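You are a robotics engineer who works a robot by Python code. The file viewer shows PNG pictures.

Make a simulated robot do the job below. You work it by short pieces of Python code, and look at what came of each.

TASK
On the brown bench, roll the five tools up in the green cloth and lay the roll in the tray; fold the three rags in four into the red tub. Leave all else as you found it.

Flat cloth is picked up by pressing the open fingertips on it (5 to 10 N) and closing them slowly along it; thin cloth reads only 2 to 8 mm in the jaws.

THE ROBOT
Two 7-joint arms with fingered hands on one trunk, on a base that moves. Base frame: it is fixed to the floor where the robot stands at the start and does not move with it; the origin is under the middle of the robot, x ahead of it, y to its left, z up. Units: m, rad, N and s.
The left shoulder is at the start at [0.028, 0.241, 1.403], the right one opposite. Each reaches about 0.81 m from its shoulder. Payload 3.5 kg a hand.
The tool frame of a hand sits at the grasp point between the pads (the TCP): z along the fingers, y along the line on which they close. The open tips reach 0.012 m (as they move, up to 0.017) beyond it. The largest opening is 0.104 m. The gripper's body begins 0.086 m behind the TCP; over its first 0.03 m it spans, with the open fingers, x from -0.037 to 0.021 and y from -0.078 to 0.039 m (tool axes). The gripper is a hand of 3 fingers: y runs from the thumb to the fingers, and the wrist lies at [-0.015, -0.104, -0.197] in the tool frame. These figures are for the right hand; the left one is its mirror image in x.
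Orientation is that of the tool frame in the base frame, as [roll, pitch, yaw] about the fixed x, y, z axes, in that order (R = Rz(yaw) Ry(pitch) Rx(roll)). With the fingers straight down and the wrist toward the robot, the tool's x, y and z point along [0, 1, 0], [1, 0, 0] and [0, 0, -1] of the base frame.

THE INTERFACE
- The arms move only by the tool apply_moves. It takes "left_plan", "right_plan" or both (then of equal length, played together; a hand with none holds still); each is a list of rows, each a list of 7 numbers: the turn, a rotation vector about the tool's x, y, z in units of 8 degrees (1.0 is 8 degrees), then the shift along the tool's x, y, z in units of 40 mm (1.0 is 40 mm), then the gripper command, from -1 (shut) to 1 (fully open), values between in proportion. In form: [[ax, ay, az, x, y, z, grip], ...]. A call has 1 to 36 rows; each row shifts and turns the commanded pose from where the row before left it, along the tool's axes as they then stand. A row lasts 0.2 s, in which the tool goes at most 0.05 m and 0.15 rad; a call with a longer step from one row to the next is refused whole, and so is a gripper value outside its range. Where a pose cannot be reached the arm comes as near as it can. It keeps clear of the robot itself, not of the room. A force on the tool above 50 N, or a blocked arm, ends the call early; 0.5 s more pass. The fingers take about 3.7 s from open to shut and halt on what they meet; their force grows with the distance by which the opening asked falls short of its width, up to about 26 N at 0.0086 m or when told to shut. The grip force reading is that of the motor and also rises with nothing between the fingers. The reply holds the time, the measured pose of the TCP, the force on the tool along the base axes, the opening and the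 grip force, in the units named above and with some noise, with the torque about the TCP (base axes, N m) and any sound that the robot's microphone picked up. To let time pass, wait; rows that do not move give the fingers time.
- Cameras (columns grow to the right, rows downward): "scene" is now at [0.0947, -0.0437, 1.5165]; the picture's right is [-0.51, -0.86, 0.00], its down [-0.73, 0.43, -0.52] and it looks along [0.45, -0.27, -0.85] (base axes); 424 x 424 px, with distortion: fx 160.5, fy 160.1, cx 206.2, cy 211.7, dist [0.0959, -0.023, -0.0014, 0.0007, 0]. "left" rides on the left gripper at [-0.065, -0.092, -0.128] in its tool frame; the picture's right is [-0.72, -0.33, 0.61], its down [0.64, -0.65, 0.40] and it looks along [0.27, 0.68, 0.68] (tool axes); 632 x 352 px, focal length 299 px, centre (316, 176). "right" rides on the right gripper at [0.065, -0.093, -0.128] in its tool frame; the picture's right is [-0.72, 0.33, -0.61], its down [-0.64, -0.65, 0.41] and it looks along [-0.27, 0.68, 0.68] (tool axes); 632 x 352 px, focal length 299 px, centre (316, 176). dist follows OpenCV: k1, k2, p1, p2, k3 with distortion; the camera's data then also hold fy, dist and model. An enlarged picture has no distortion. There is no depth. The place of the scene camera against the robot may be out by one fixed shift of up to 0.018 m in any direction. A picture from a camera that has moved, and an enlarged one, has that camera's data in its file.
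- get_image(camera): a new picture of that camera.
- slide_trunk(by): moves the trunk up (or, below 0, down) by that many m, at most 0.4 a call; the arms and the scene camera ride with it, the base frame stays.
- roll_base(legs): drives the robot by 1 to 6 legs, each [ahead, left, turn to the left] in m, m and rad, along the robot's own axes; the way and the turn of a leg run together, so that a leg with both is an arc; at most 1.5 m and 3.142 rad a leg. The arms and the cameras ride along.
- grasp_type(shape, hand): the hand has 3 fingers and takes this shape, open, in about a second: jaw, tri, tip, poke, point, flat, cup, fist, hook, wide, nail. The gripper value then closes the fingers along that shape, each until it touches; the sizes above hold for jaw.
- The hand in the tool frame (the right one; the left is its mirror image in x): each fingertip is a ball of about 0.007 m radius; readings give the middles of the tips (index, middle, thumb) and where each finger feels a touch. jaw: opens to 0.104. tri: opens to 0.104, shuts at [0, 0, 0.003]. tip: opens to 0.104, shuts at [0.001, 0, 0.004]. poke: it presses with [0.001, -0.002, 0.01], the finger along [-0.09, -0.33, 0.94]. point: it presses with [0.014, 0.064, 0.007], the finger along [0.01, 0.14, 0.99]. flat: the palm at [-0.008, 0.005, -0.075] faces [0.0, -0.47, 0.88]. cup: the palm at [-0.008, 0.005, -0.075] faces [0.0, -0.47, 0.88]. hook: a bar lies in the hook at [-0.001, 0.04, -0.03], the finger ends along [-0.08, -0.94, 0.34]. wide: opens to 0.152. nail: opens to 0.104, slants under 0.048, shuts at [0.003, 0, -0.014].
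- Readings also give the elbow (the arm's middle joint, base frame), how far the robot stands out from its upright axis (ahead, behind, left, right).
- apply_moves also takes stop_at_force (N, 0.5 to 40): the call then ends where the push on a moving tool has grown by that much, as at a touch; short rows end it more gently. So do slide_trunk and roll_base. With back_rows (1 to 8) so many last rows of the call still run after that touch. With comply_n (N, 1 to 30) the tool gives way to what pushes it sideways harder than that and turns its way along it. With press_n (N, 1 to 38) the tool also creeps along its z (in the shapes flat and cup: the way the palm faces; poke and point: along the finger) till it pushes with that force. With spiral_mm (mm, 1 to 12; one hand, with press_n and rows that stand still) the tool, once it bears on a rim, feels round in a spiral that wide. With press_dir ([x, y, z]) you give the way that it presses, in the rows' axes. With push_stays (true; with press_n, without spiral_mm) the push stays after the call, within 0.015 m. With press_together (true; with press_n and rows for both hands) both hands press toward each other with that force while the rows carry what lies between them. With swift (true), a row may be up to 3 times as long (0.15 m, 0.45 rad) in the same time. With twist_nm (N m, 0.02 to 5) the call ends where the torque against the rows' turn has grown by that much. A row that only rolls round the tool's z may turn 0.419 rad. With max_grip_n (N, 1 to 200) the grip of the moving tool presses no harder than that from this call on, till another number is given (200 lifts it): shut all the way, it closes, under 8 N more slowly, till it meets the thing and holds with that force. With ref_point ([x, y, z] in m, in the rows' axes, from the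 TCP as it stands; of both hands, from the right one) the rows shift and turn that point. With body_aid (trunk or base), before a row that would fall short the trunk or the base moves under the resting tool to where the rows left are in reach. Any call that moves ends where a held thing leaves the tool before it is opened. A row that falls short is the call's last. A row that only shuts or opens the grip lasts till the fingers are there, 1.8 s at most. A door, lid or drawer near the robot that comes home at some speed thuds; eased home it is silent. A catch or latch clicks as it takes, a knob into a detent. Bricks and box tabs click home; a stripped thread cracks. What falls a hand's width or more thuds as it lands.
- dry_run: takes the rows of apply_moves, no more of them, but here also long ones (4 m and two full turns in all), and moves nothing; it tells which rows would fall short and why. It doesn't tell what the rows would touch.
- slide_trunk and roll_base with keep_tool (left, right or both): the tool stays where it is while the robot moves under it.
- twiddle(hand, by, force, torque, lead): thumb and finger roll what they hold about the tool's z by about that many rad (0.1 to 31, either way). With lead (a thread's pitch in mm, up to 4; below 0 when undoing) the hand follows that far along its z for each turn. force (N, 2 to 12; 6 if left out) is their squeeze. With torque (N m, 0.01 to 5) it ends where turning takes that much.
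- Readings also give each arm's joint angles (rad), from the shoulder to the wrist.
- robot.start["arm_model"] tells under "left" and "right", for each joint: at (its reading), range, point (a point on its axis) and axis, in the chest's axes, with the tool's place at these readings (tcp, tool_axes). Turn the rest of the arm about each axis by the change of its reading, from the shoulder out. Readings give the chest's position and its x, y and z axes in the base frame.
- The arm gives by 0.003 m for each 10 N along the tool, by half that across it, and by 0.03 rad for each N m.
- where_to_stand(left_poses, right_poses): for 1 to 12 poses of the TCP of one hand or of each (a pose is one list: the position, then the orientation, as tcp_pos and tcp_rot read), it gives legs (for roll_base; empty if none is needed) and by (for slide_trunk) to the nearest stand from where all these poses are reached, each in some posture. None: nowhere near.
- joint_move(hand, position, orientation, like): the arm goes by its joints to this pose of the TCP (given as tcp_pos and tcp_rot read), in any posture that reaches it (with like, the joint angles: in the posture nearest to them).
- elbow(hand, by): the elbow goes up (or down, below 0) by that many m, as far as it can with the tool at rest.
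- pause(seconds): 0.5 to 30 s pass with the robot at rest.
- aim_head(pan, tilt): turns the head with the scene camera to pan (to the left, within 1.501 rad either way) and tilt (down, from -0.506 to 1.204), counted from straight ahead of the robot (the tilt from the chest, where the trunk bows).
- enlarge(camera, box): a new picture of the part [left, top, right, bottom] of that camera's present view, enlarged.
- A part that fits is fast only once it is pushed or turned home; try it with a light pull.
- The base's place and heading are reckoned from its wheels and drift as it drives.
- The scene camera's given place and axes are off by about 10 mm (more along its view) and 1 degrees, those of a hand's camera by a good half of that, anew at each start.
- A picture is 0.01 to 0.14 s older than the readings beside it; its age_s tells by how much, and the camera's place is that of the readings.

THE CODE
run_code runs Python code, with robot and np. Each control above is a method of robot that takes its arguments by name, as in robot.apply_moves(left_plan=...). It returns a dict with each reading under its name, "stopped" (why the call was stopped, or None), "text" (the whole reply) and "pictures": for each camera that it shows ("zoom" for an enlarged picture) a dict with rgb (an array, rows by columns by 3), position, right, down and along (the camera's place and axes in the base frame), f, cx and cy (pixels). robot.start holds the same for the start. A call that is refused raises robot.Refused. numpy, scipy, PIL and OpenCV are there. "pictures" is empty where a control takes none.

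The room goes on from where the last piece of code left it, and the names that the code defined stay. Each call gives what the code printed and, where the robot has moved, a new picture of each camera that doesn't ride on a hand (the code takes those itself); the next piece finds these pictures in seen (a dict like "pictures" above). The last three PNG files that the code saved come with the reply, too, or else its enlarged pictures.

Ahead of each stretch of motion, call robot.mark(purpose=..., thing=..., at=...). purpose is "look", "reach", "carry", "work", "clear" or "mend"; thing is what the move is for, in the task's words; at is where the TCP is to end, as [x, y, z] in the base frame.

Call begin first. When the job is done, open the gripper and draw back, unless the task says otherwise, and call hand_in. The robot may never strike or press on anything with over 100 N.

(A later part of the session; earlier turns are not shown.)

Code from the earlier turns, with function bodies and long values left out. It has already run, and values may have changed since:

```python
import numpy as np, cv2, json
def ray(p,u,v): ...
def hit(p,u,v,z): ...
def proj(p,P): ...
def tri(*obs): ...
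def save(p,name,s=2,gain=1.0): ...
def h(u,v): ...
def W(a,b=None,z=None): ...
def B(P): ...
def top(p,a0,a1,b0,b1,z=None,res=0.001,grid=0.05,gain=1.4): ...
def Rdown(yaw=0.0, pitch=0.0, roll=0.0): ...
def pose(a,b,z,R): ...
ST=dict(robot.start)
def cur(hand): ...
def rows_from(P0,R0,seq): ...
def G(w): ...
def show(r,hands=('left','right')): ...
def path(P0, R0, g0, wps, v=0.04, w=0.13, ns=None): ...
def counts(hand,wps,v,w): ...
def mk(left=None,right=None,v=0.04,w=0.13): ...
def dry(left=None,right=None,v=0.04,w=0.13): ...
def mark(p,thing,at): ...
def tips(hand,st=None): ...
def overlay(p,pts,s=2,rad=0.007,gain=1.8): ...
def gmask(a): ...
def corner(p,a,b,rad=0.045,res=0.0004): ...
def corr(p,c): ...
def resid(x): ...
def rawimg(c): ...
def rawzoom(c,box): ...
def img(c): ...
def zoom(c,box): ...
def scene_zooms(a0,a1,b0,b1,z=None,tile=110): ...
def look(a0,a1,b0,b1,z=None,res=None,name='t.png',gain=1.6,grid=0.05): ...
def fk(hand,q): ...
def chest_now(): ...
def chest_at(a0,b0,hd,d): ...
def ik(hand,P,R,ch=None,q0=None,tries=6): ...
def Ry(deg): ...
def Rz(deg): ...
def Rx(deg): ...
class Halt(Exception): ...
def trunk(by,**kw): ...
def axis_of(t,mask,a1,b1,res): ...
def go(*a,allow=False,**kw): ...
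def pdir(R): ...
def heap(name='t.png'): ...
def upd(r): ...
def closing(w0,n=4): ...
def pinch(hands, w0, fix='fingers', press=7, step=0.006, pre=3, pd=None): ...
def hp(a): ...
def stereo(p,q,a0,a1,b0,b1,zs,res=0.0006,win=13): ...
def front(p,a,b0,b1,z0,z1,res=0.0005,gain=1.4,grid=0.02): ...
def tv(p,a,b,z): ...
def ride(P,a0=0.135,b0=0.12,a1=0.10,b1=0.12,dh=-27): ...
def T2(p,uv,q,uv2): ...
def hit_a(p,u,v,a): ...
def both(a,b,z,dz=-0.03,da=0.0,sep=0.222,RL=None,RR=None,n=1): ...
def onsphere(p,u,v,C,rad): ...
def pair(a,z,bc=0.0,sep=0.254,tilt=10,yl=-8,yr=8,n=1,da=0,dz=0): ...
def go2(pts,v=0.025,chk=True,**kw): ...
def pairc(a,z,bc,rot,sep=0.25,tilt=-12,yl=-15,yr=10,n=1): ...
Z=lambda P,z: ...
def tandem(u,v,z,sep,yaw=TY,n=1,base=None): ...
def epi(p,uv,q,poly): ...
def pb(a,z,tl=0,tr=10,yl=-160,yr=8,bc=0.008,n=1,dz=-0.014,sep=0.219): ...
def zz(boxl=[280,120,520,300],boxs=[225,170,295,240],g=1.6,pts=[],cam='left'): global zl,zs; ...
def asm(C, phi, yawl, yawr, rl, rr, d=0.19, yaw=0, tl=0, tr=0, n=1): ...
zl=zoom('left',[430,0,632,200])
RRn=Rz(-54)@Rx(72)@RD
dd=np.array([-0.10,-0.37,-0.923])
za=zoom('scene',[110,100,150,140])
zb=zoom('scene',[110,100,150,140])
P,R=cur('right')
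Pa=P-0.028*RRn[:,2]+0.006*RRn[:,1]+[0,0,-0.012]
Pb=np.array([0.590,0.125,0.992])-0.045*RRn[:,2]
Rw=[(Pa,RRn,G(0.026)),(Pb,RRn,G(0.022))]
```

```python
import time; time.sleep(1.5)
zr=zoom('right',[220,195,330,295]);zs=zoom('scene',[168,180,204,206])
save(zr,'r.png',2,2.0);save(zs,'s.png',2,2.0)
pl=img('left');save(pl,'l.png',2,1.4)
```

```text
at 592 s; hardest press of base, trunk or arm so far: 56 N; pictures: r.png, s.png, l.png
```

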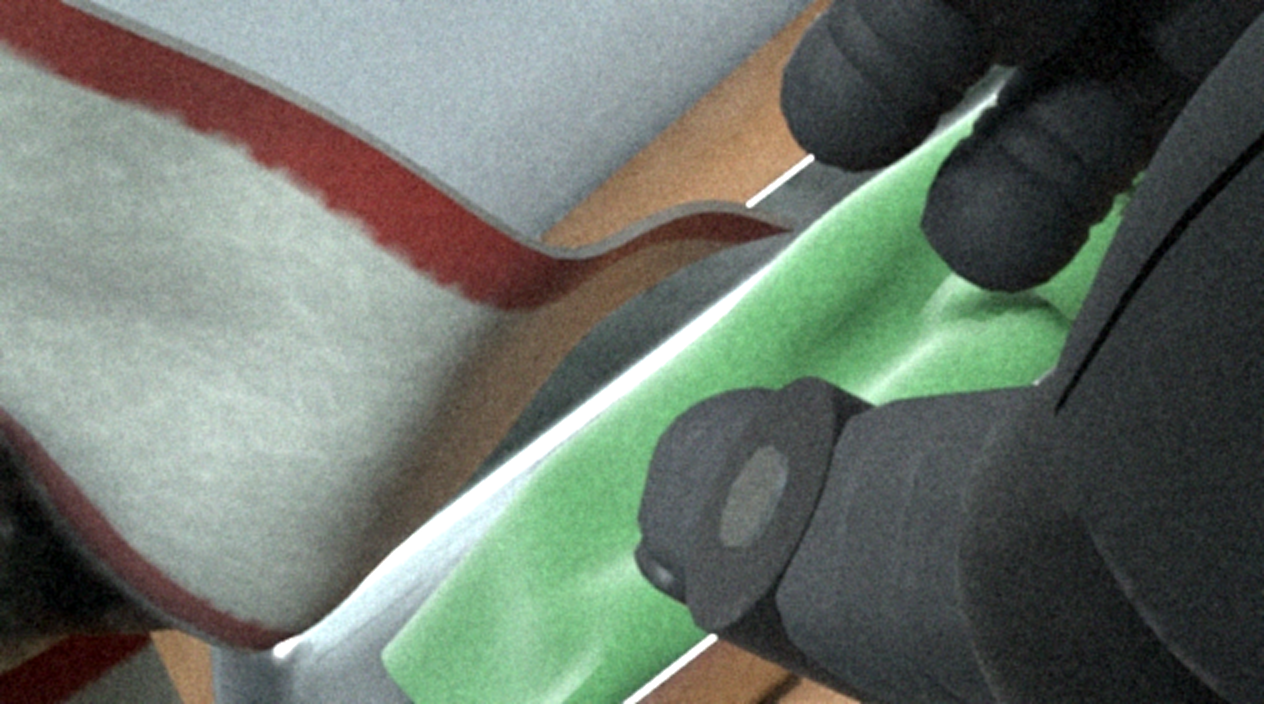

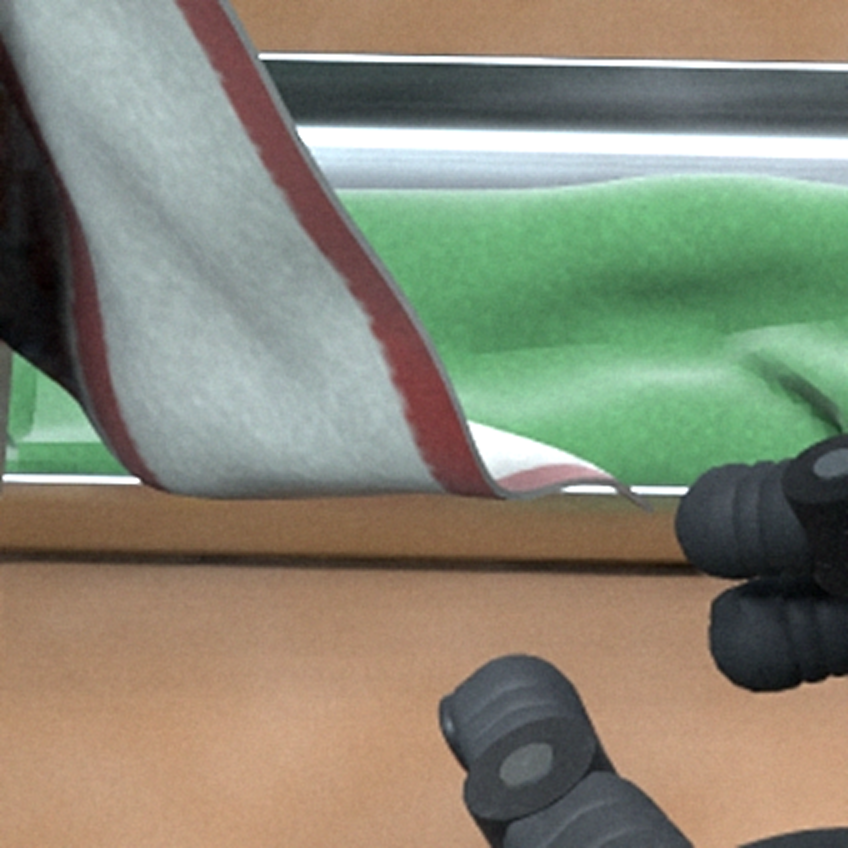

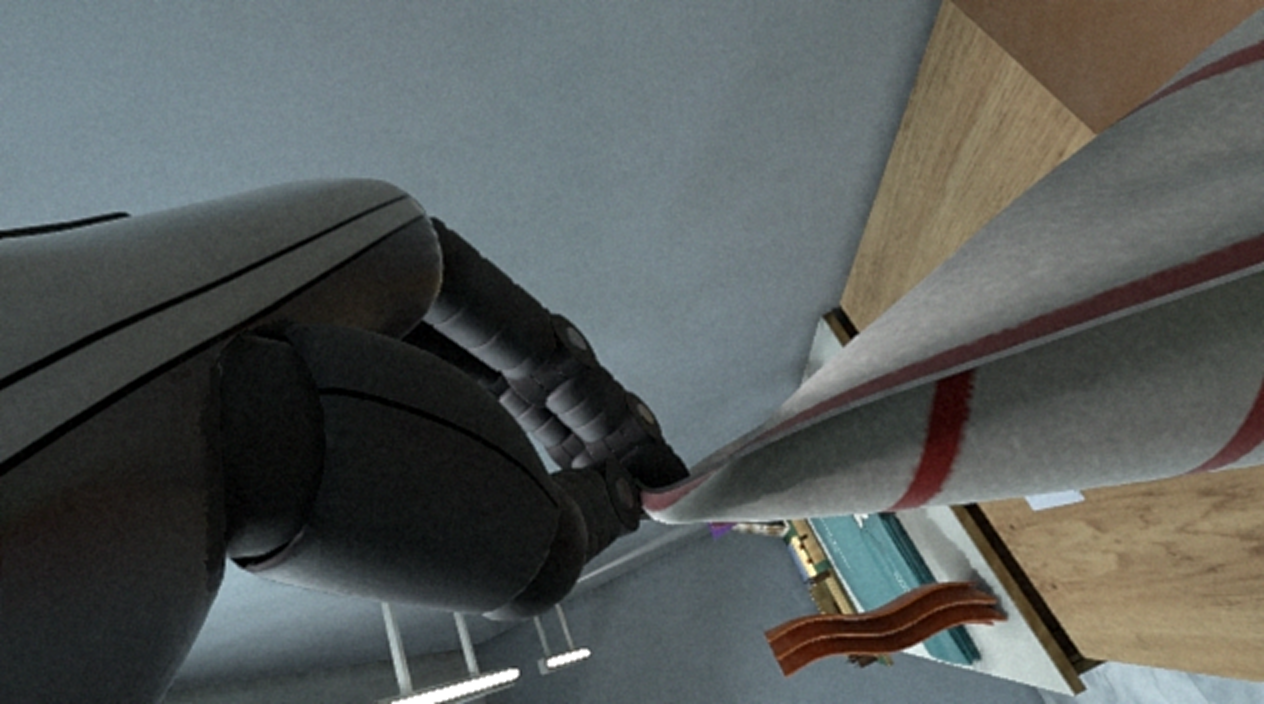

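```python
T=tips('right');print(proj(zs,T)*2+.5,proj(zr,T)*2+.5)
for n,u,v in [('corner',(793,228),(652,508)),('ridge',(715,203),(595,482)),('bend',(565,253),(500,493)),('stripe',(255,640),(155,487)),('hemin',(515,305),(440,488))]:
    print(n,T2(zr,u,zs,v))
hs=[(500,493),(470,430),(440,370),(400,295),(340,200),(290,115),(232,0)]
for uv in [(500,225),(400,155),(300,100),(100,5)]: print('hem',epi(zr,uv,zs,hs))
se=[(652,508),(600,470),(540,440),(470,420)]
for uv in [(740,240),(680,272),(600,325),(540,390)]: print('side',epi(zr,uv,zs,se))
```

```text
[[733.071  528.8195]
 [760.4663 633.5039]
 [516.8507 718.091 ]] [[ 874.5253   84.0697]
 [1006.5099  201.965 ]
 [ 758.6502  482.1015]]
corner (array([0.6023, 0.1015, 0.9929]), 0.0011)
ridge (array([0.5958, 0.1076, 1.0055]), 0.0002)
bend (array([0.5812, 0.12  , 1.0206]), 0.0003)
stripe (array([0.6133, 0.1663, 0.9927]), 0.0011)
hemin (array([0.5865, 0.1268, 1.0169]), 0.0003)
hem (array([0.5951, 0.1232, 1.0191]), 0.0)
hem (array([0.59  , 0.1253, 1.0332]), 0.0)
hem (array([0.5917, 0.1283, 1.042 ]), 0.0)
hem (array([0.596 , 0.1349, 1.0575]), 0.0)
side (array([0.6137, 0.1068, 0.9889]), 0.0)
side (array([0.6234, 0.1134, 0.9846]), 0.0)
side (array([0.6335, 0.1237, 0.98  ]), 0.0001)
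side (array([0.6298, 0.1283, 0.9824]), 0.0049)
at 592 s; hardest press of base, trunk or arm so far: 56 N; pictures: none, as the robot has not moved
```

```python
c1=np.array([0.6010,0.1022,0.9950]);eh1=np.array([-0.40,0.48,0.78]);es1=np.array([0.80,0.50,-0.32])
RR3=RRn@Rz(-18)
Pg=c1+0.010*eh1+0.009*es1
print(Pg,RR3, RR3.T@eh1, RR3.T@es1, RR3.T@(c1-Pg))
Rw=[(Pg-0.022*RR3[:,2],RR3,G(0.022)),(Pg,RR3,G(0.020))]
if dry(None,Rw,v=0.012):
    r=go(None,Rw,v=0.012,allow=True)
    zz([240,170,380,300],[165,170,215,220],g=2.0,cam='right')
```

```text
[0.6042 0.1115 0.9999] [[ 0.0561  0.6363  0.7694]
 [ 0.4227 -0.7133  0.559 ]
 [ 0.9045  0.2939 -0.309 ]] [ 0.886  -0.3677 -0.2805] [-0.0332  0.0583  0.9939] [-0.0086  0.0032 -0.0061]
n 5 every row is in reach
right P [0.6044 0.1121 1.0001] z [ 0.77  0.56 -0.31] y [ 0.64 -0.71  0.29] w 0.0198 gf 0.2 F [-1.1  2.7  0.2] elb [ 0.274 -0.185  0.981]
t 593.6 chest [0.1344 0.1164 1.2405]
at 594 s; hardest press of base, trunk or arm so far: 56 N; pictures: scene, l.png, s.png
```

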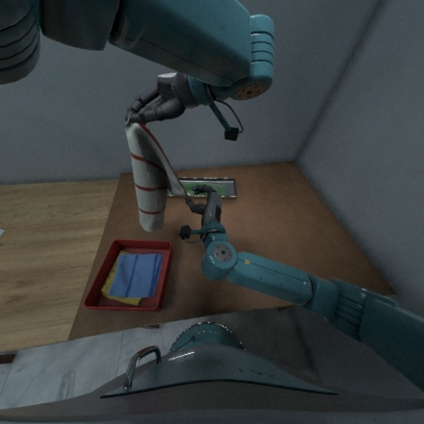

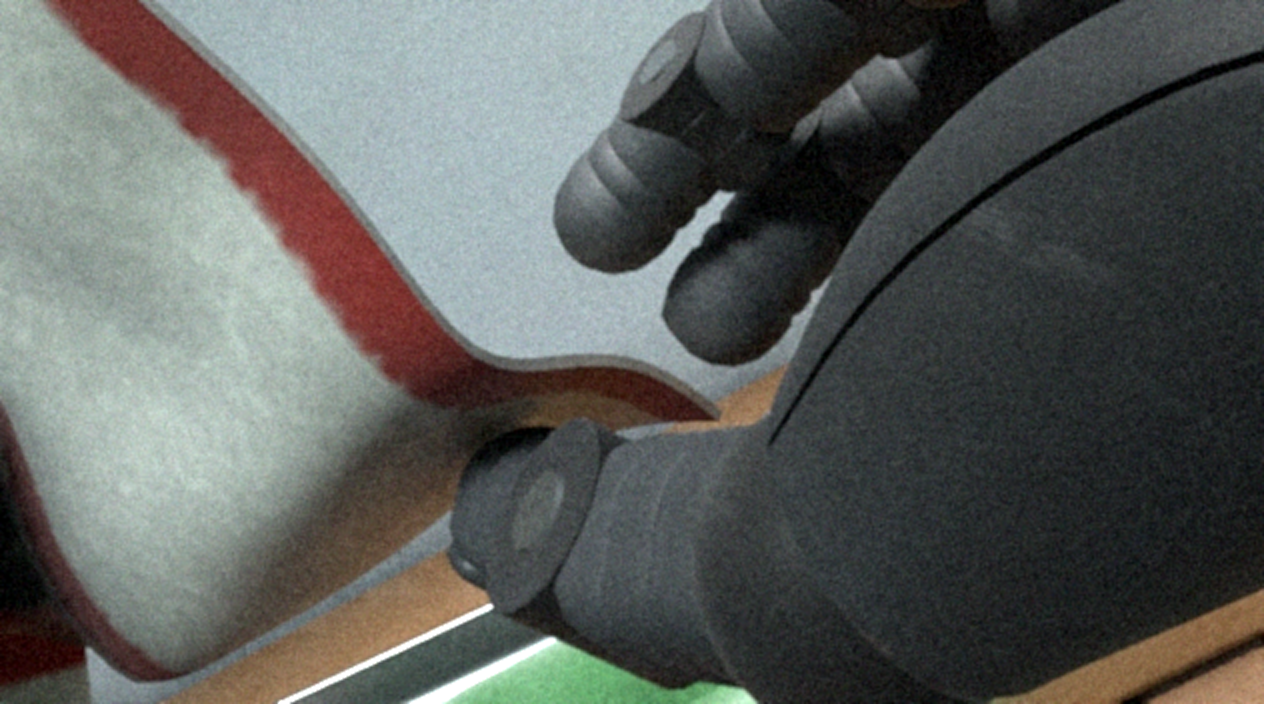

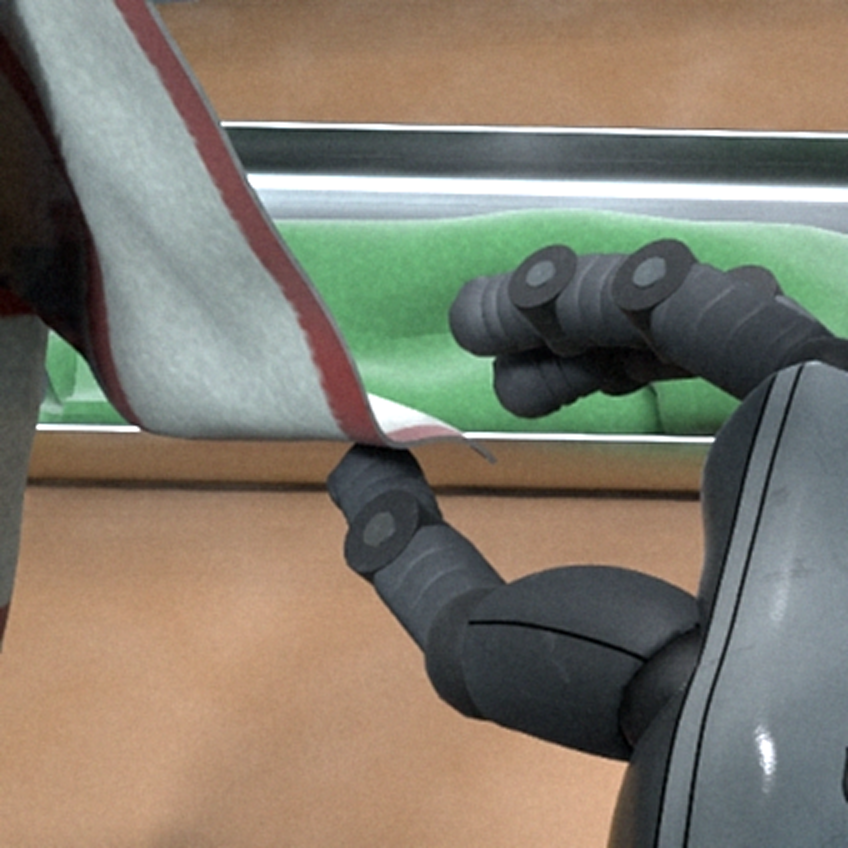

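```python
P,R=cur('right')
for n,u,v,u0 in [('corner',(720,416),(494,462),(793,228)),('ridge',(620,357),(450,430),(715,203)),('bend',(490,355),(388,440),(565,253)),('stripe',(150,675),(135,425),(255,640))]:
    X,e=T2(zl,u,zs,v);X2,e2=T2(zl,u,zr,u0);print(n,X,e,R.T@(X-P),'|',X2,e2,R.T@(X2-P))
```

```text
corner [0.6023 0.1059 0.99  ] 0.0006 [-0.0119  0.0001 -0.002 ] | [0.632  0.1009 0.9739] 0.0009 [-0.0269  0.0179  0.023 ]
ridge [0.5992 0.1133 1.0028] 0.0005 [ 0.0027 -0.0034 -0.0042] | [0.618  0.1089 0.9931] 0.003 [-0.0069  0.0089  0.0108]
bend [0.5873 0.1247 1.0143] 0.001 [ 0.0172 -0.0158 -0.0104] | [0.6121 0.1229 1.0035] 0.002 [ 0.008  -0.0018  0.0109]
stripe [0.6247 0.1719 0.9843] 0.0004 [ 0.0119 -0.0343  0.054 ] | [0.6305 0.1729 0.9812] 0.0008 [ 0.0098 -0.0322  0.06  ]
at 594 s; hardest press of base, trunk or arm so far: 56 N; pictures: none, as the robot has not moved
```

```python
P,R=cur('right')
P2=P+0.004*RR3[:,2]-0.002*RR3[:,1]-0.001*RR3[:,0]
go(None,[(P2,RR3,G(0.016),1),(None,None,-1,3)],v=0.01,max_grip_n=200,allow=True)
print(ST['right_fingertips'])
zz([240,170,380,300],[165,170,215,220],g=2.0,cam='right')
```

```text
right P [0.6058 0.1149 0.9974] z [ 0.77  0.56 -0.31] y [ 0.64 -0.71  0.3 ] w 0.0 gf 26.0 F [-0.6  2.7 -0.2] elb [ 0.275 -0.181  0.981]
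t 596.9 chest [0.1344 0.1164 1.2405]
[[0.0076, 0.0018, 0.0043], [-0.0079, -0.0021, 0.0004], [-0.0024, -0.0069, 0.004]]
at 598 s; hardest press of base, trunk or arm so far: 56 N; pictures: scene, l.png, s.png
```

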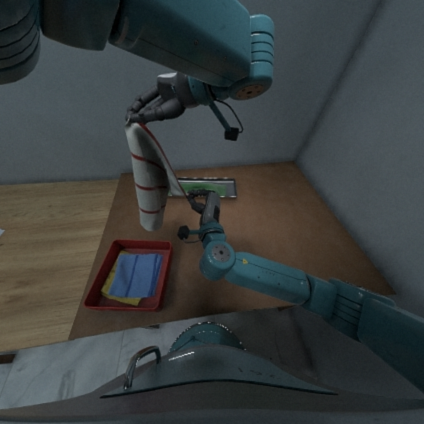

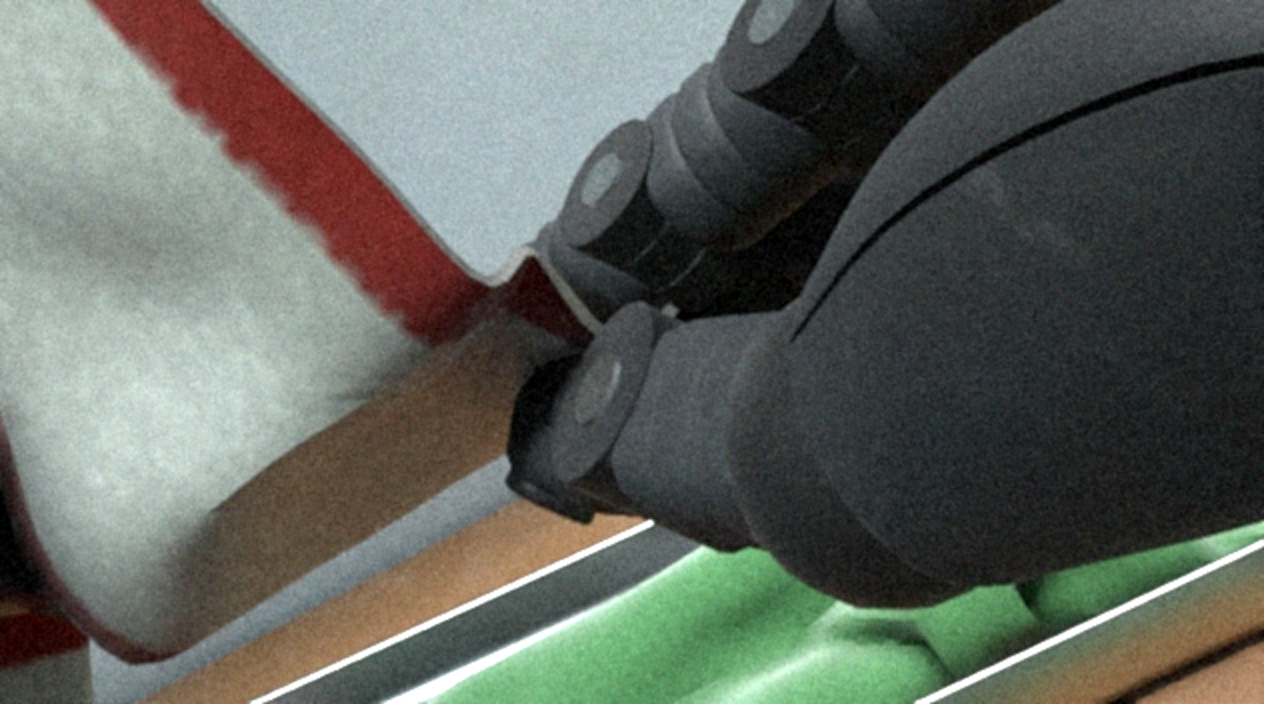

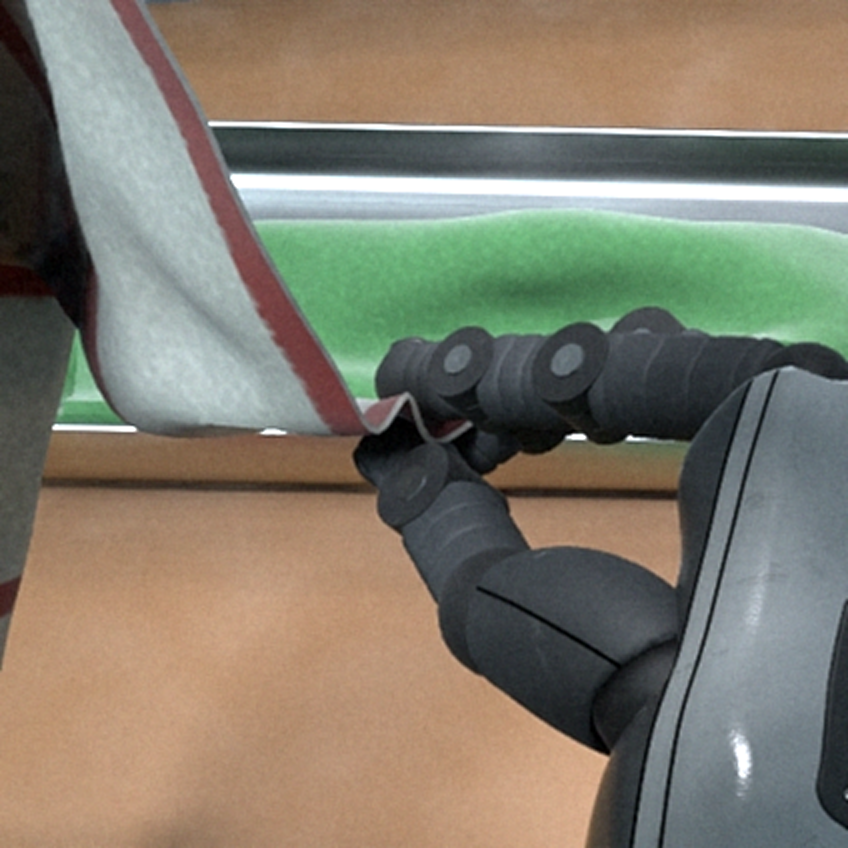

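```python
pts=[asm([0.617,0.125,1.10],138,10,-35,48,58,d=0.226),asm([0.62,0.06,1.097],113,0,-12,24,30,d=0.228,tl=5,tr=5),pair(0.62,1.09,sep=0.232)]
mark('work','striped rag, spread it between the hands',pts[-1][0][0])
r=go2(pts,v=0.03)
print([ (k,ST[k]) for k in ST if 'ft_force' in k])
pl=img('left');pr=img('right');zs=zoom('scene',[140,120,300,280])
save(pl,'l.png',2,1.4);save(pr,'r.png',2,1.4);save(zs,'s.png',2,1.6)
```

```text
n 14 every row is in reach
left P [0.6207 0.1163 1.0907] z [ 0.17 -0.02 -0.98] y [ 0.98 -0.13  0.17] w 0.0008 gf 26.6 F [-0.3  0.1  0. ] elb [0.462 0.42  1.334]
right P [ 0.6197 -0.1163  1.09  ] z [ 0.17  0.03 -0.98] y [0.98 0.13 0.18] w 0.0 gf 26.0 F [-1.1  1.   0.2] elb [ 0.312 -0.361  1.201]
t 601.8 chest [0.1343 0.1164 1.2411]
[('left_ft_force', [-0.2, 0.2, 0.0]), ('right_ft_force', [-0.6, 1.4, 0.2])]
at 602 s; hardest press of base, trunk or arm so far: 56 N; pictures: scene, l.png, r.png, s.png
```

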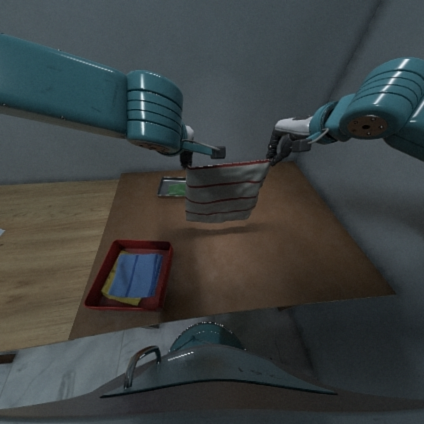

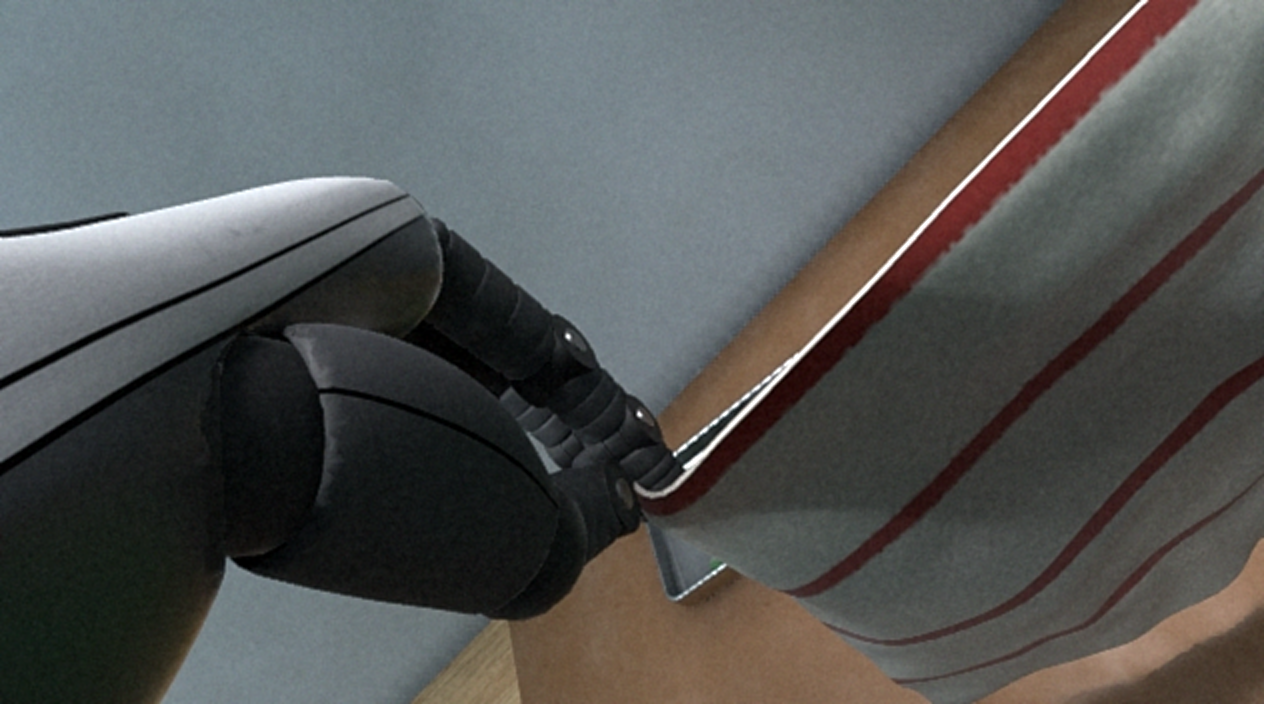

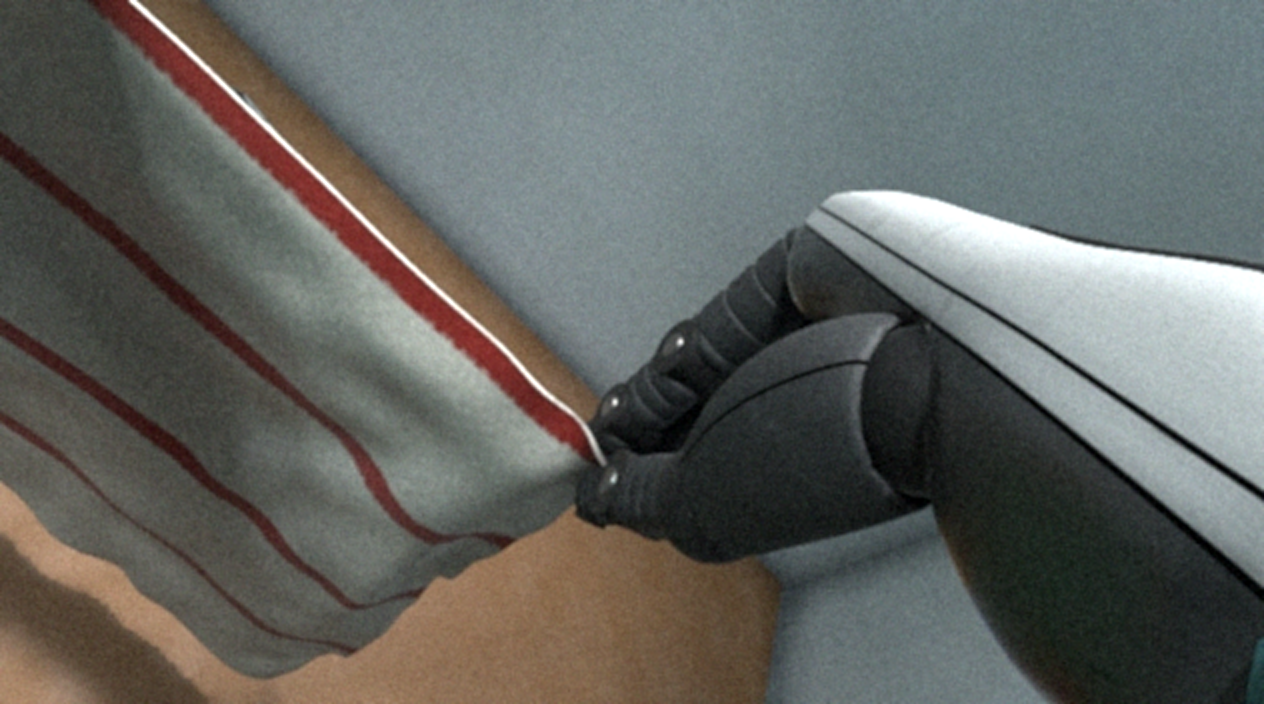

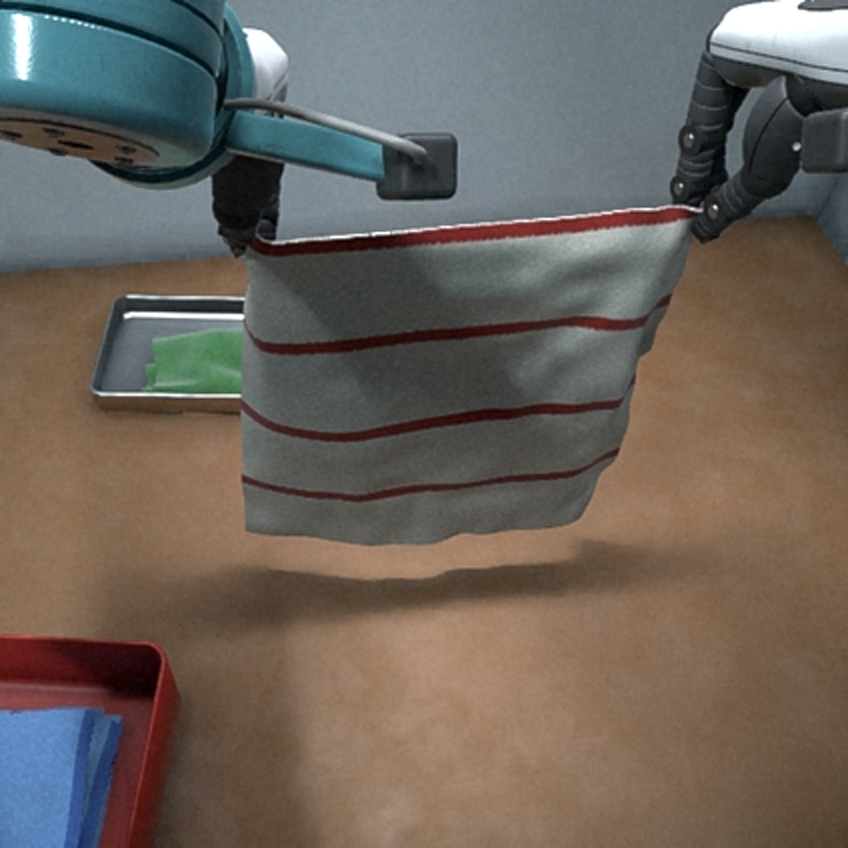

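```python
print(T2(pl,(793,592),zs,(245,325)),T2(pl,(825,625),zs,(241,405)),T2(pl,(895,682),zs,(243,478)))
for u,v in [((515,541),(670,298)),((422,590),(634,380)),((355,654),(617,453)),((268,677),(580,522))]: print(T2(pr,u,zs,v))
bot=[(246,531),(300,537),(380,545),(440,541),(465,533),(520,530),(580,522)]
for uv in [(240,668),(180,620),(120,568),(60,540),(0,485)]: print(epi(pr,uv,zs,bot))
zr=zoom('right',[90,240,290,350]);save(zr,'r.png',2,2.0)
z2=zoom('scene',[230,170,280,230]);save(z2,'s.png',2,2.0)
```

```text
(array([0.6082, 0.1198, 1.0436]), 0.0069) (array([0.6348, 0.1344, 0.9589]), 0.0003) (array([0.6291, 0.1401, 0.8925]), 0.0001)
(array([ 0.6223, -0.1185,  1.0304]), 0.0)
(array([ 0.6257, -0.1169,  0.9599]), 0.0005)
(array([ 0.6198, -0.1222,  0.8912]), 0.0005)
(array([ 0.6121, -0.1068,  0.8216]), 0.0013)
(array([ 0.6069, -0.092 ,  0.8277]), 0.0001)
(array([ 0.6081, -0.0545,  0.8243]), 0.0001)
(array([ 0.6087, -0.0171,  0.8266]), 0.0)
(array([0.6016, 0.0088, 0.831 ]), 0.0001)
(array([0.6042, 0.0449, 0.8294]), 0.0001)
at 602 s; hardest press of base, trunk or arm so far: 56 N; pictures: r.png, s.png
```

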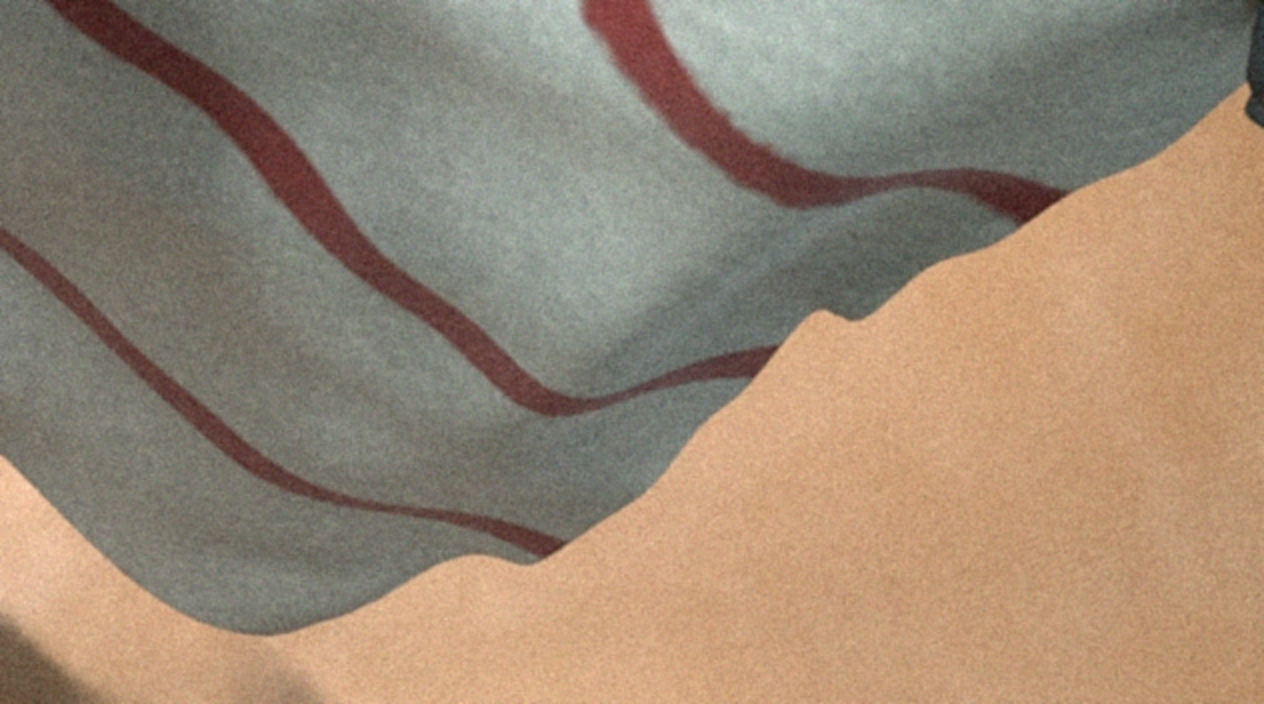

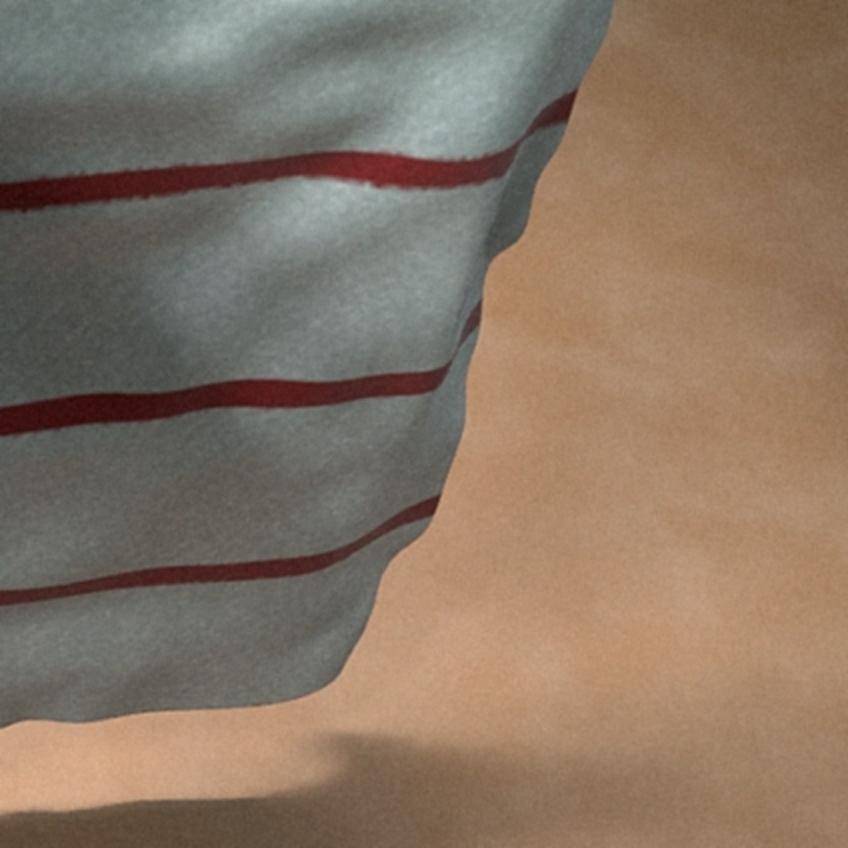

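```python
sp=0.235
pts=[pair(0.60,1.055,sep=sp),pair(0.555,1.035,sep=sp,tilt=5),pair(0.407,0.934,sep=sp,tilt=-12,yl=-20,yr=12)]
mark('work','striped rag, first fold',pts[-1][0][0])
r=go2(pts,v=0.022)
ps=look(0.35,0.70,-0.20,0.20)
pl=img('left');pr=img('right')
save(pl,'l.png',2,1.4);save(pr,'r.png',2,1.4)
```

```text
n 14 every row is in reach
left P [0.4071 0.1179 0.9341] z [-0.2   0.07 -0.98] y [ 0.92 -0.34 -0.21] w 0.0008 gf 26.1 F [ 0.9 -2.2  0.4] elb [0.483 0.379 1.252]
right P [ 0.4064 -0.1176  0.9333] z [-0.2  -0.05 -0.98] y [ 0.96  0.2  -0.21] w 0.0 gf 25.9 F [-0.1  1.9 -0.6] elb [ 0.231 -0.398  1.16 ]
t 605.4 chest [0.1343 0.1164 1.2408]
t.png res 0.0004 a1 0.7 b1 0.2
at 606 s; hardest press of base, trunk or arm so far: 56 N; pictures: scene, t.png, l.png, r.png
```

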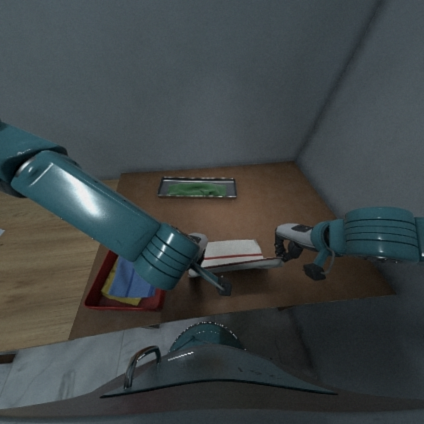

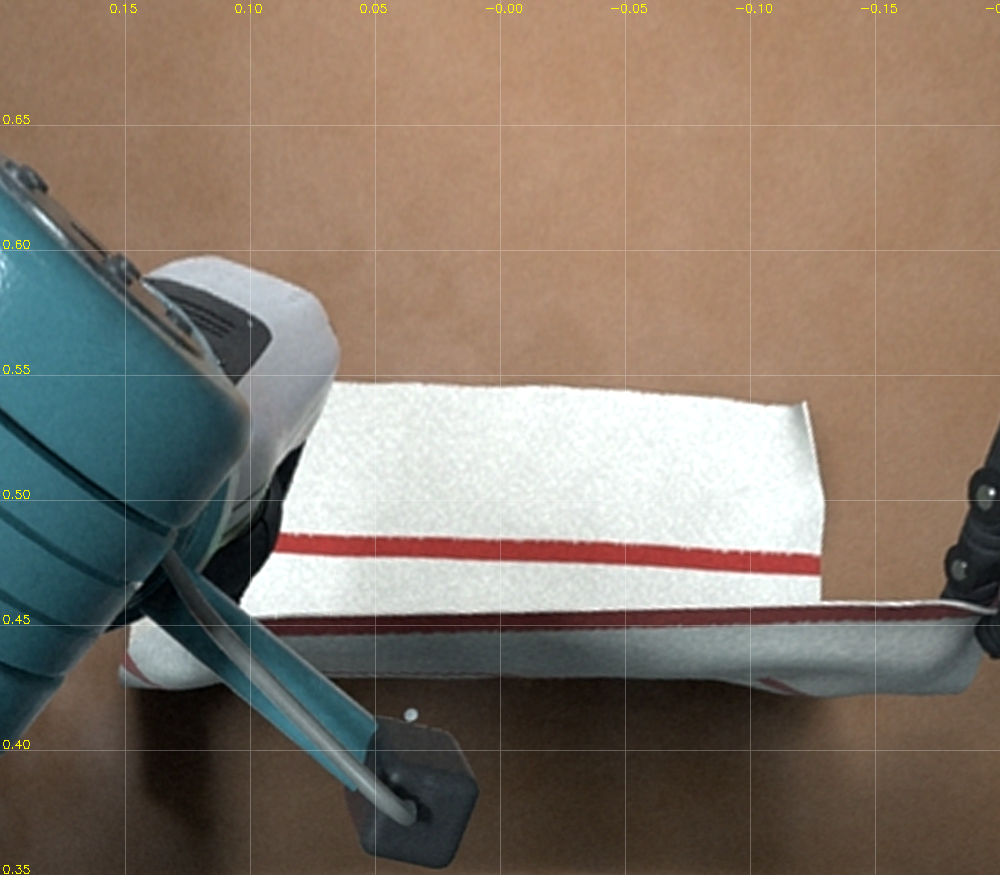

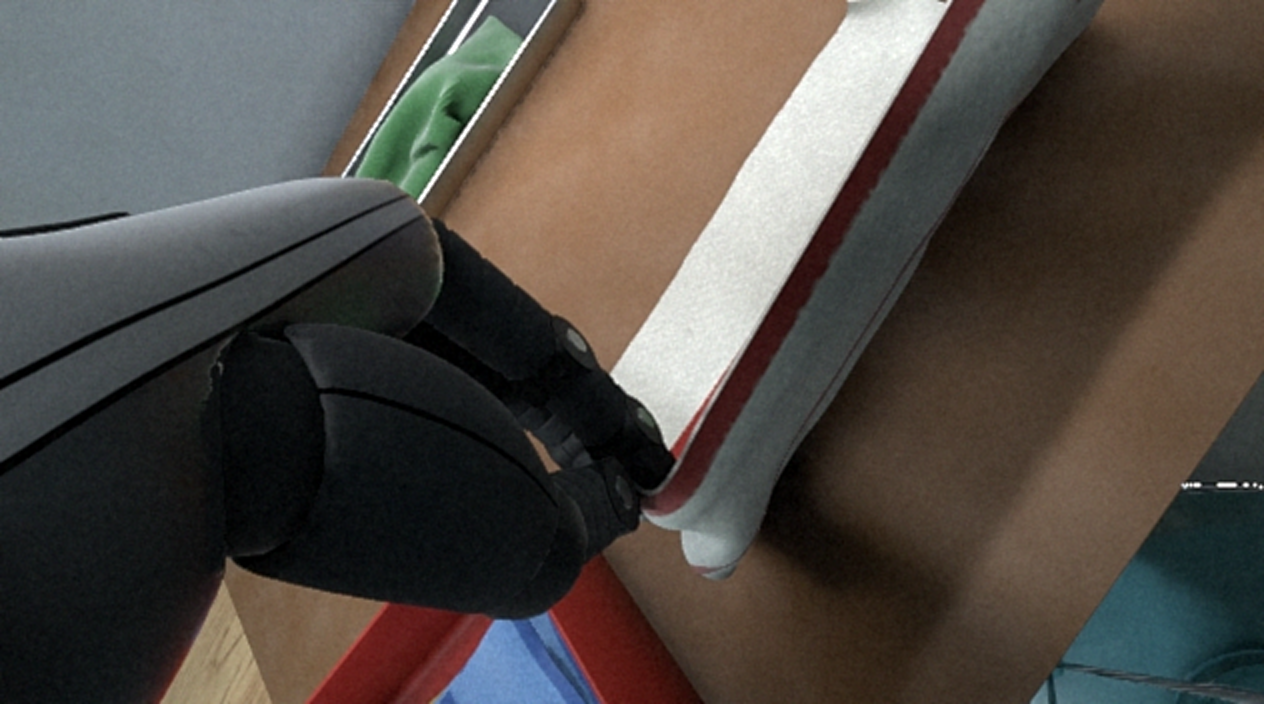

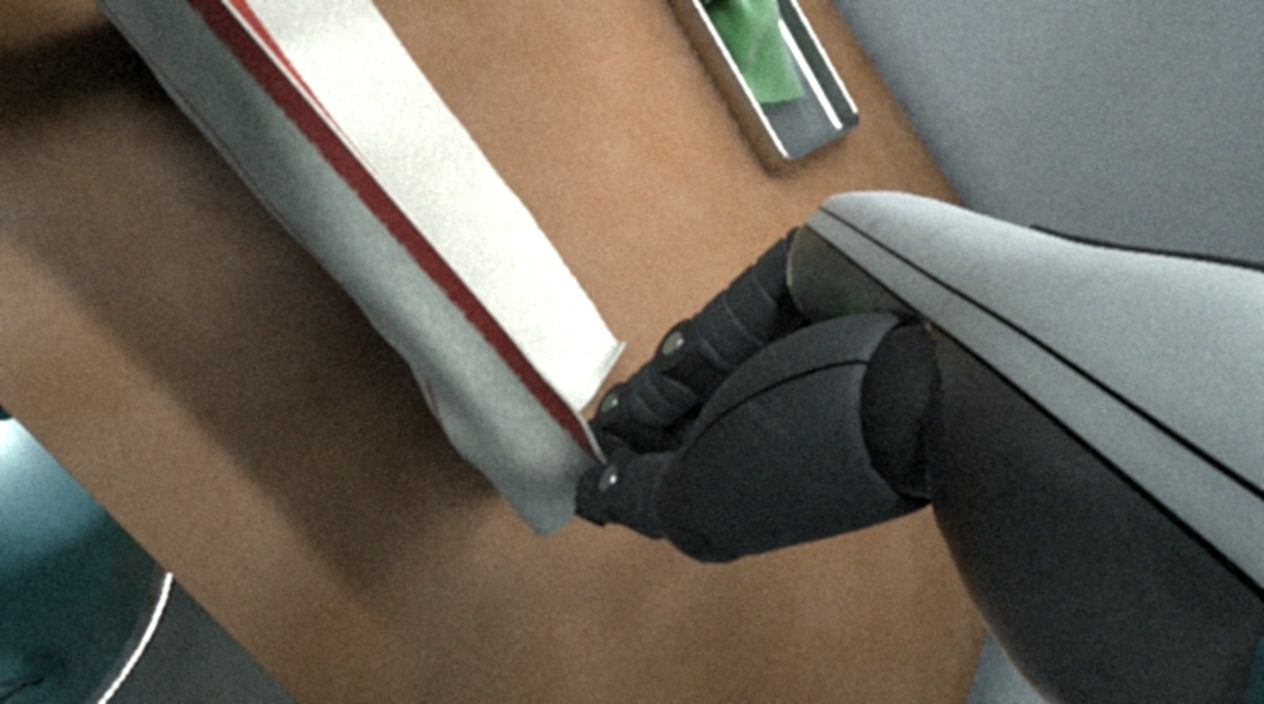

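```python
pts=[pairc(0.425,0.908,0.002,-1,sep=sp,tilt=-14,yl=-18,yr=11),pairc(0.478,0.855,0.005,-2,sep=sp,tilt=-22),pairc(0.527,0.808,0.006,-2,sep=sp,tilt=-30)]
r=go2(pts,v=0.02)
ps=look(0.35,0.65,-0.20,0.20)
pl=img('left');pr=img('right')
save(pl,'l.png',2,1.4);save(pr,'r.png',2,1.4)
```

```text
n 10 every row is in reach
left P [0.5308 0.1223 0.8081] z [-0.47  0.15 -0.87] y [ 0.83 -0.26 -0.5 ] w 0.0008 gf 26.2 F [ 0.5 -1.6  1. ] elb [0.478 0.365 1.178]
right P [ 0.5236 -0.1122  0.8085] z [-0.49 -0.07 -0.87] y [ 0.86  0.12 -0.5 ] w 0.0 gf 26.0 F [ 0.1  0.4 -1.6] elb [ 0.33  -0.303  1.104]
t 608.0 chest [0.134  0.1164 1.241 ]
t.png res 0.0004 a1 0.65 b1 0.2
at 608 s; hardest press of base, trunk or arm so far: 56 N; pictures: scene, t.png, l.png, r.png
```

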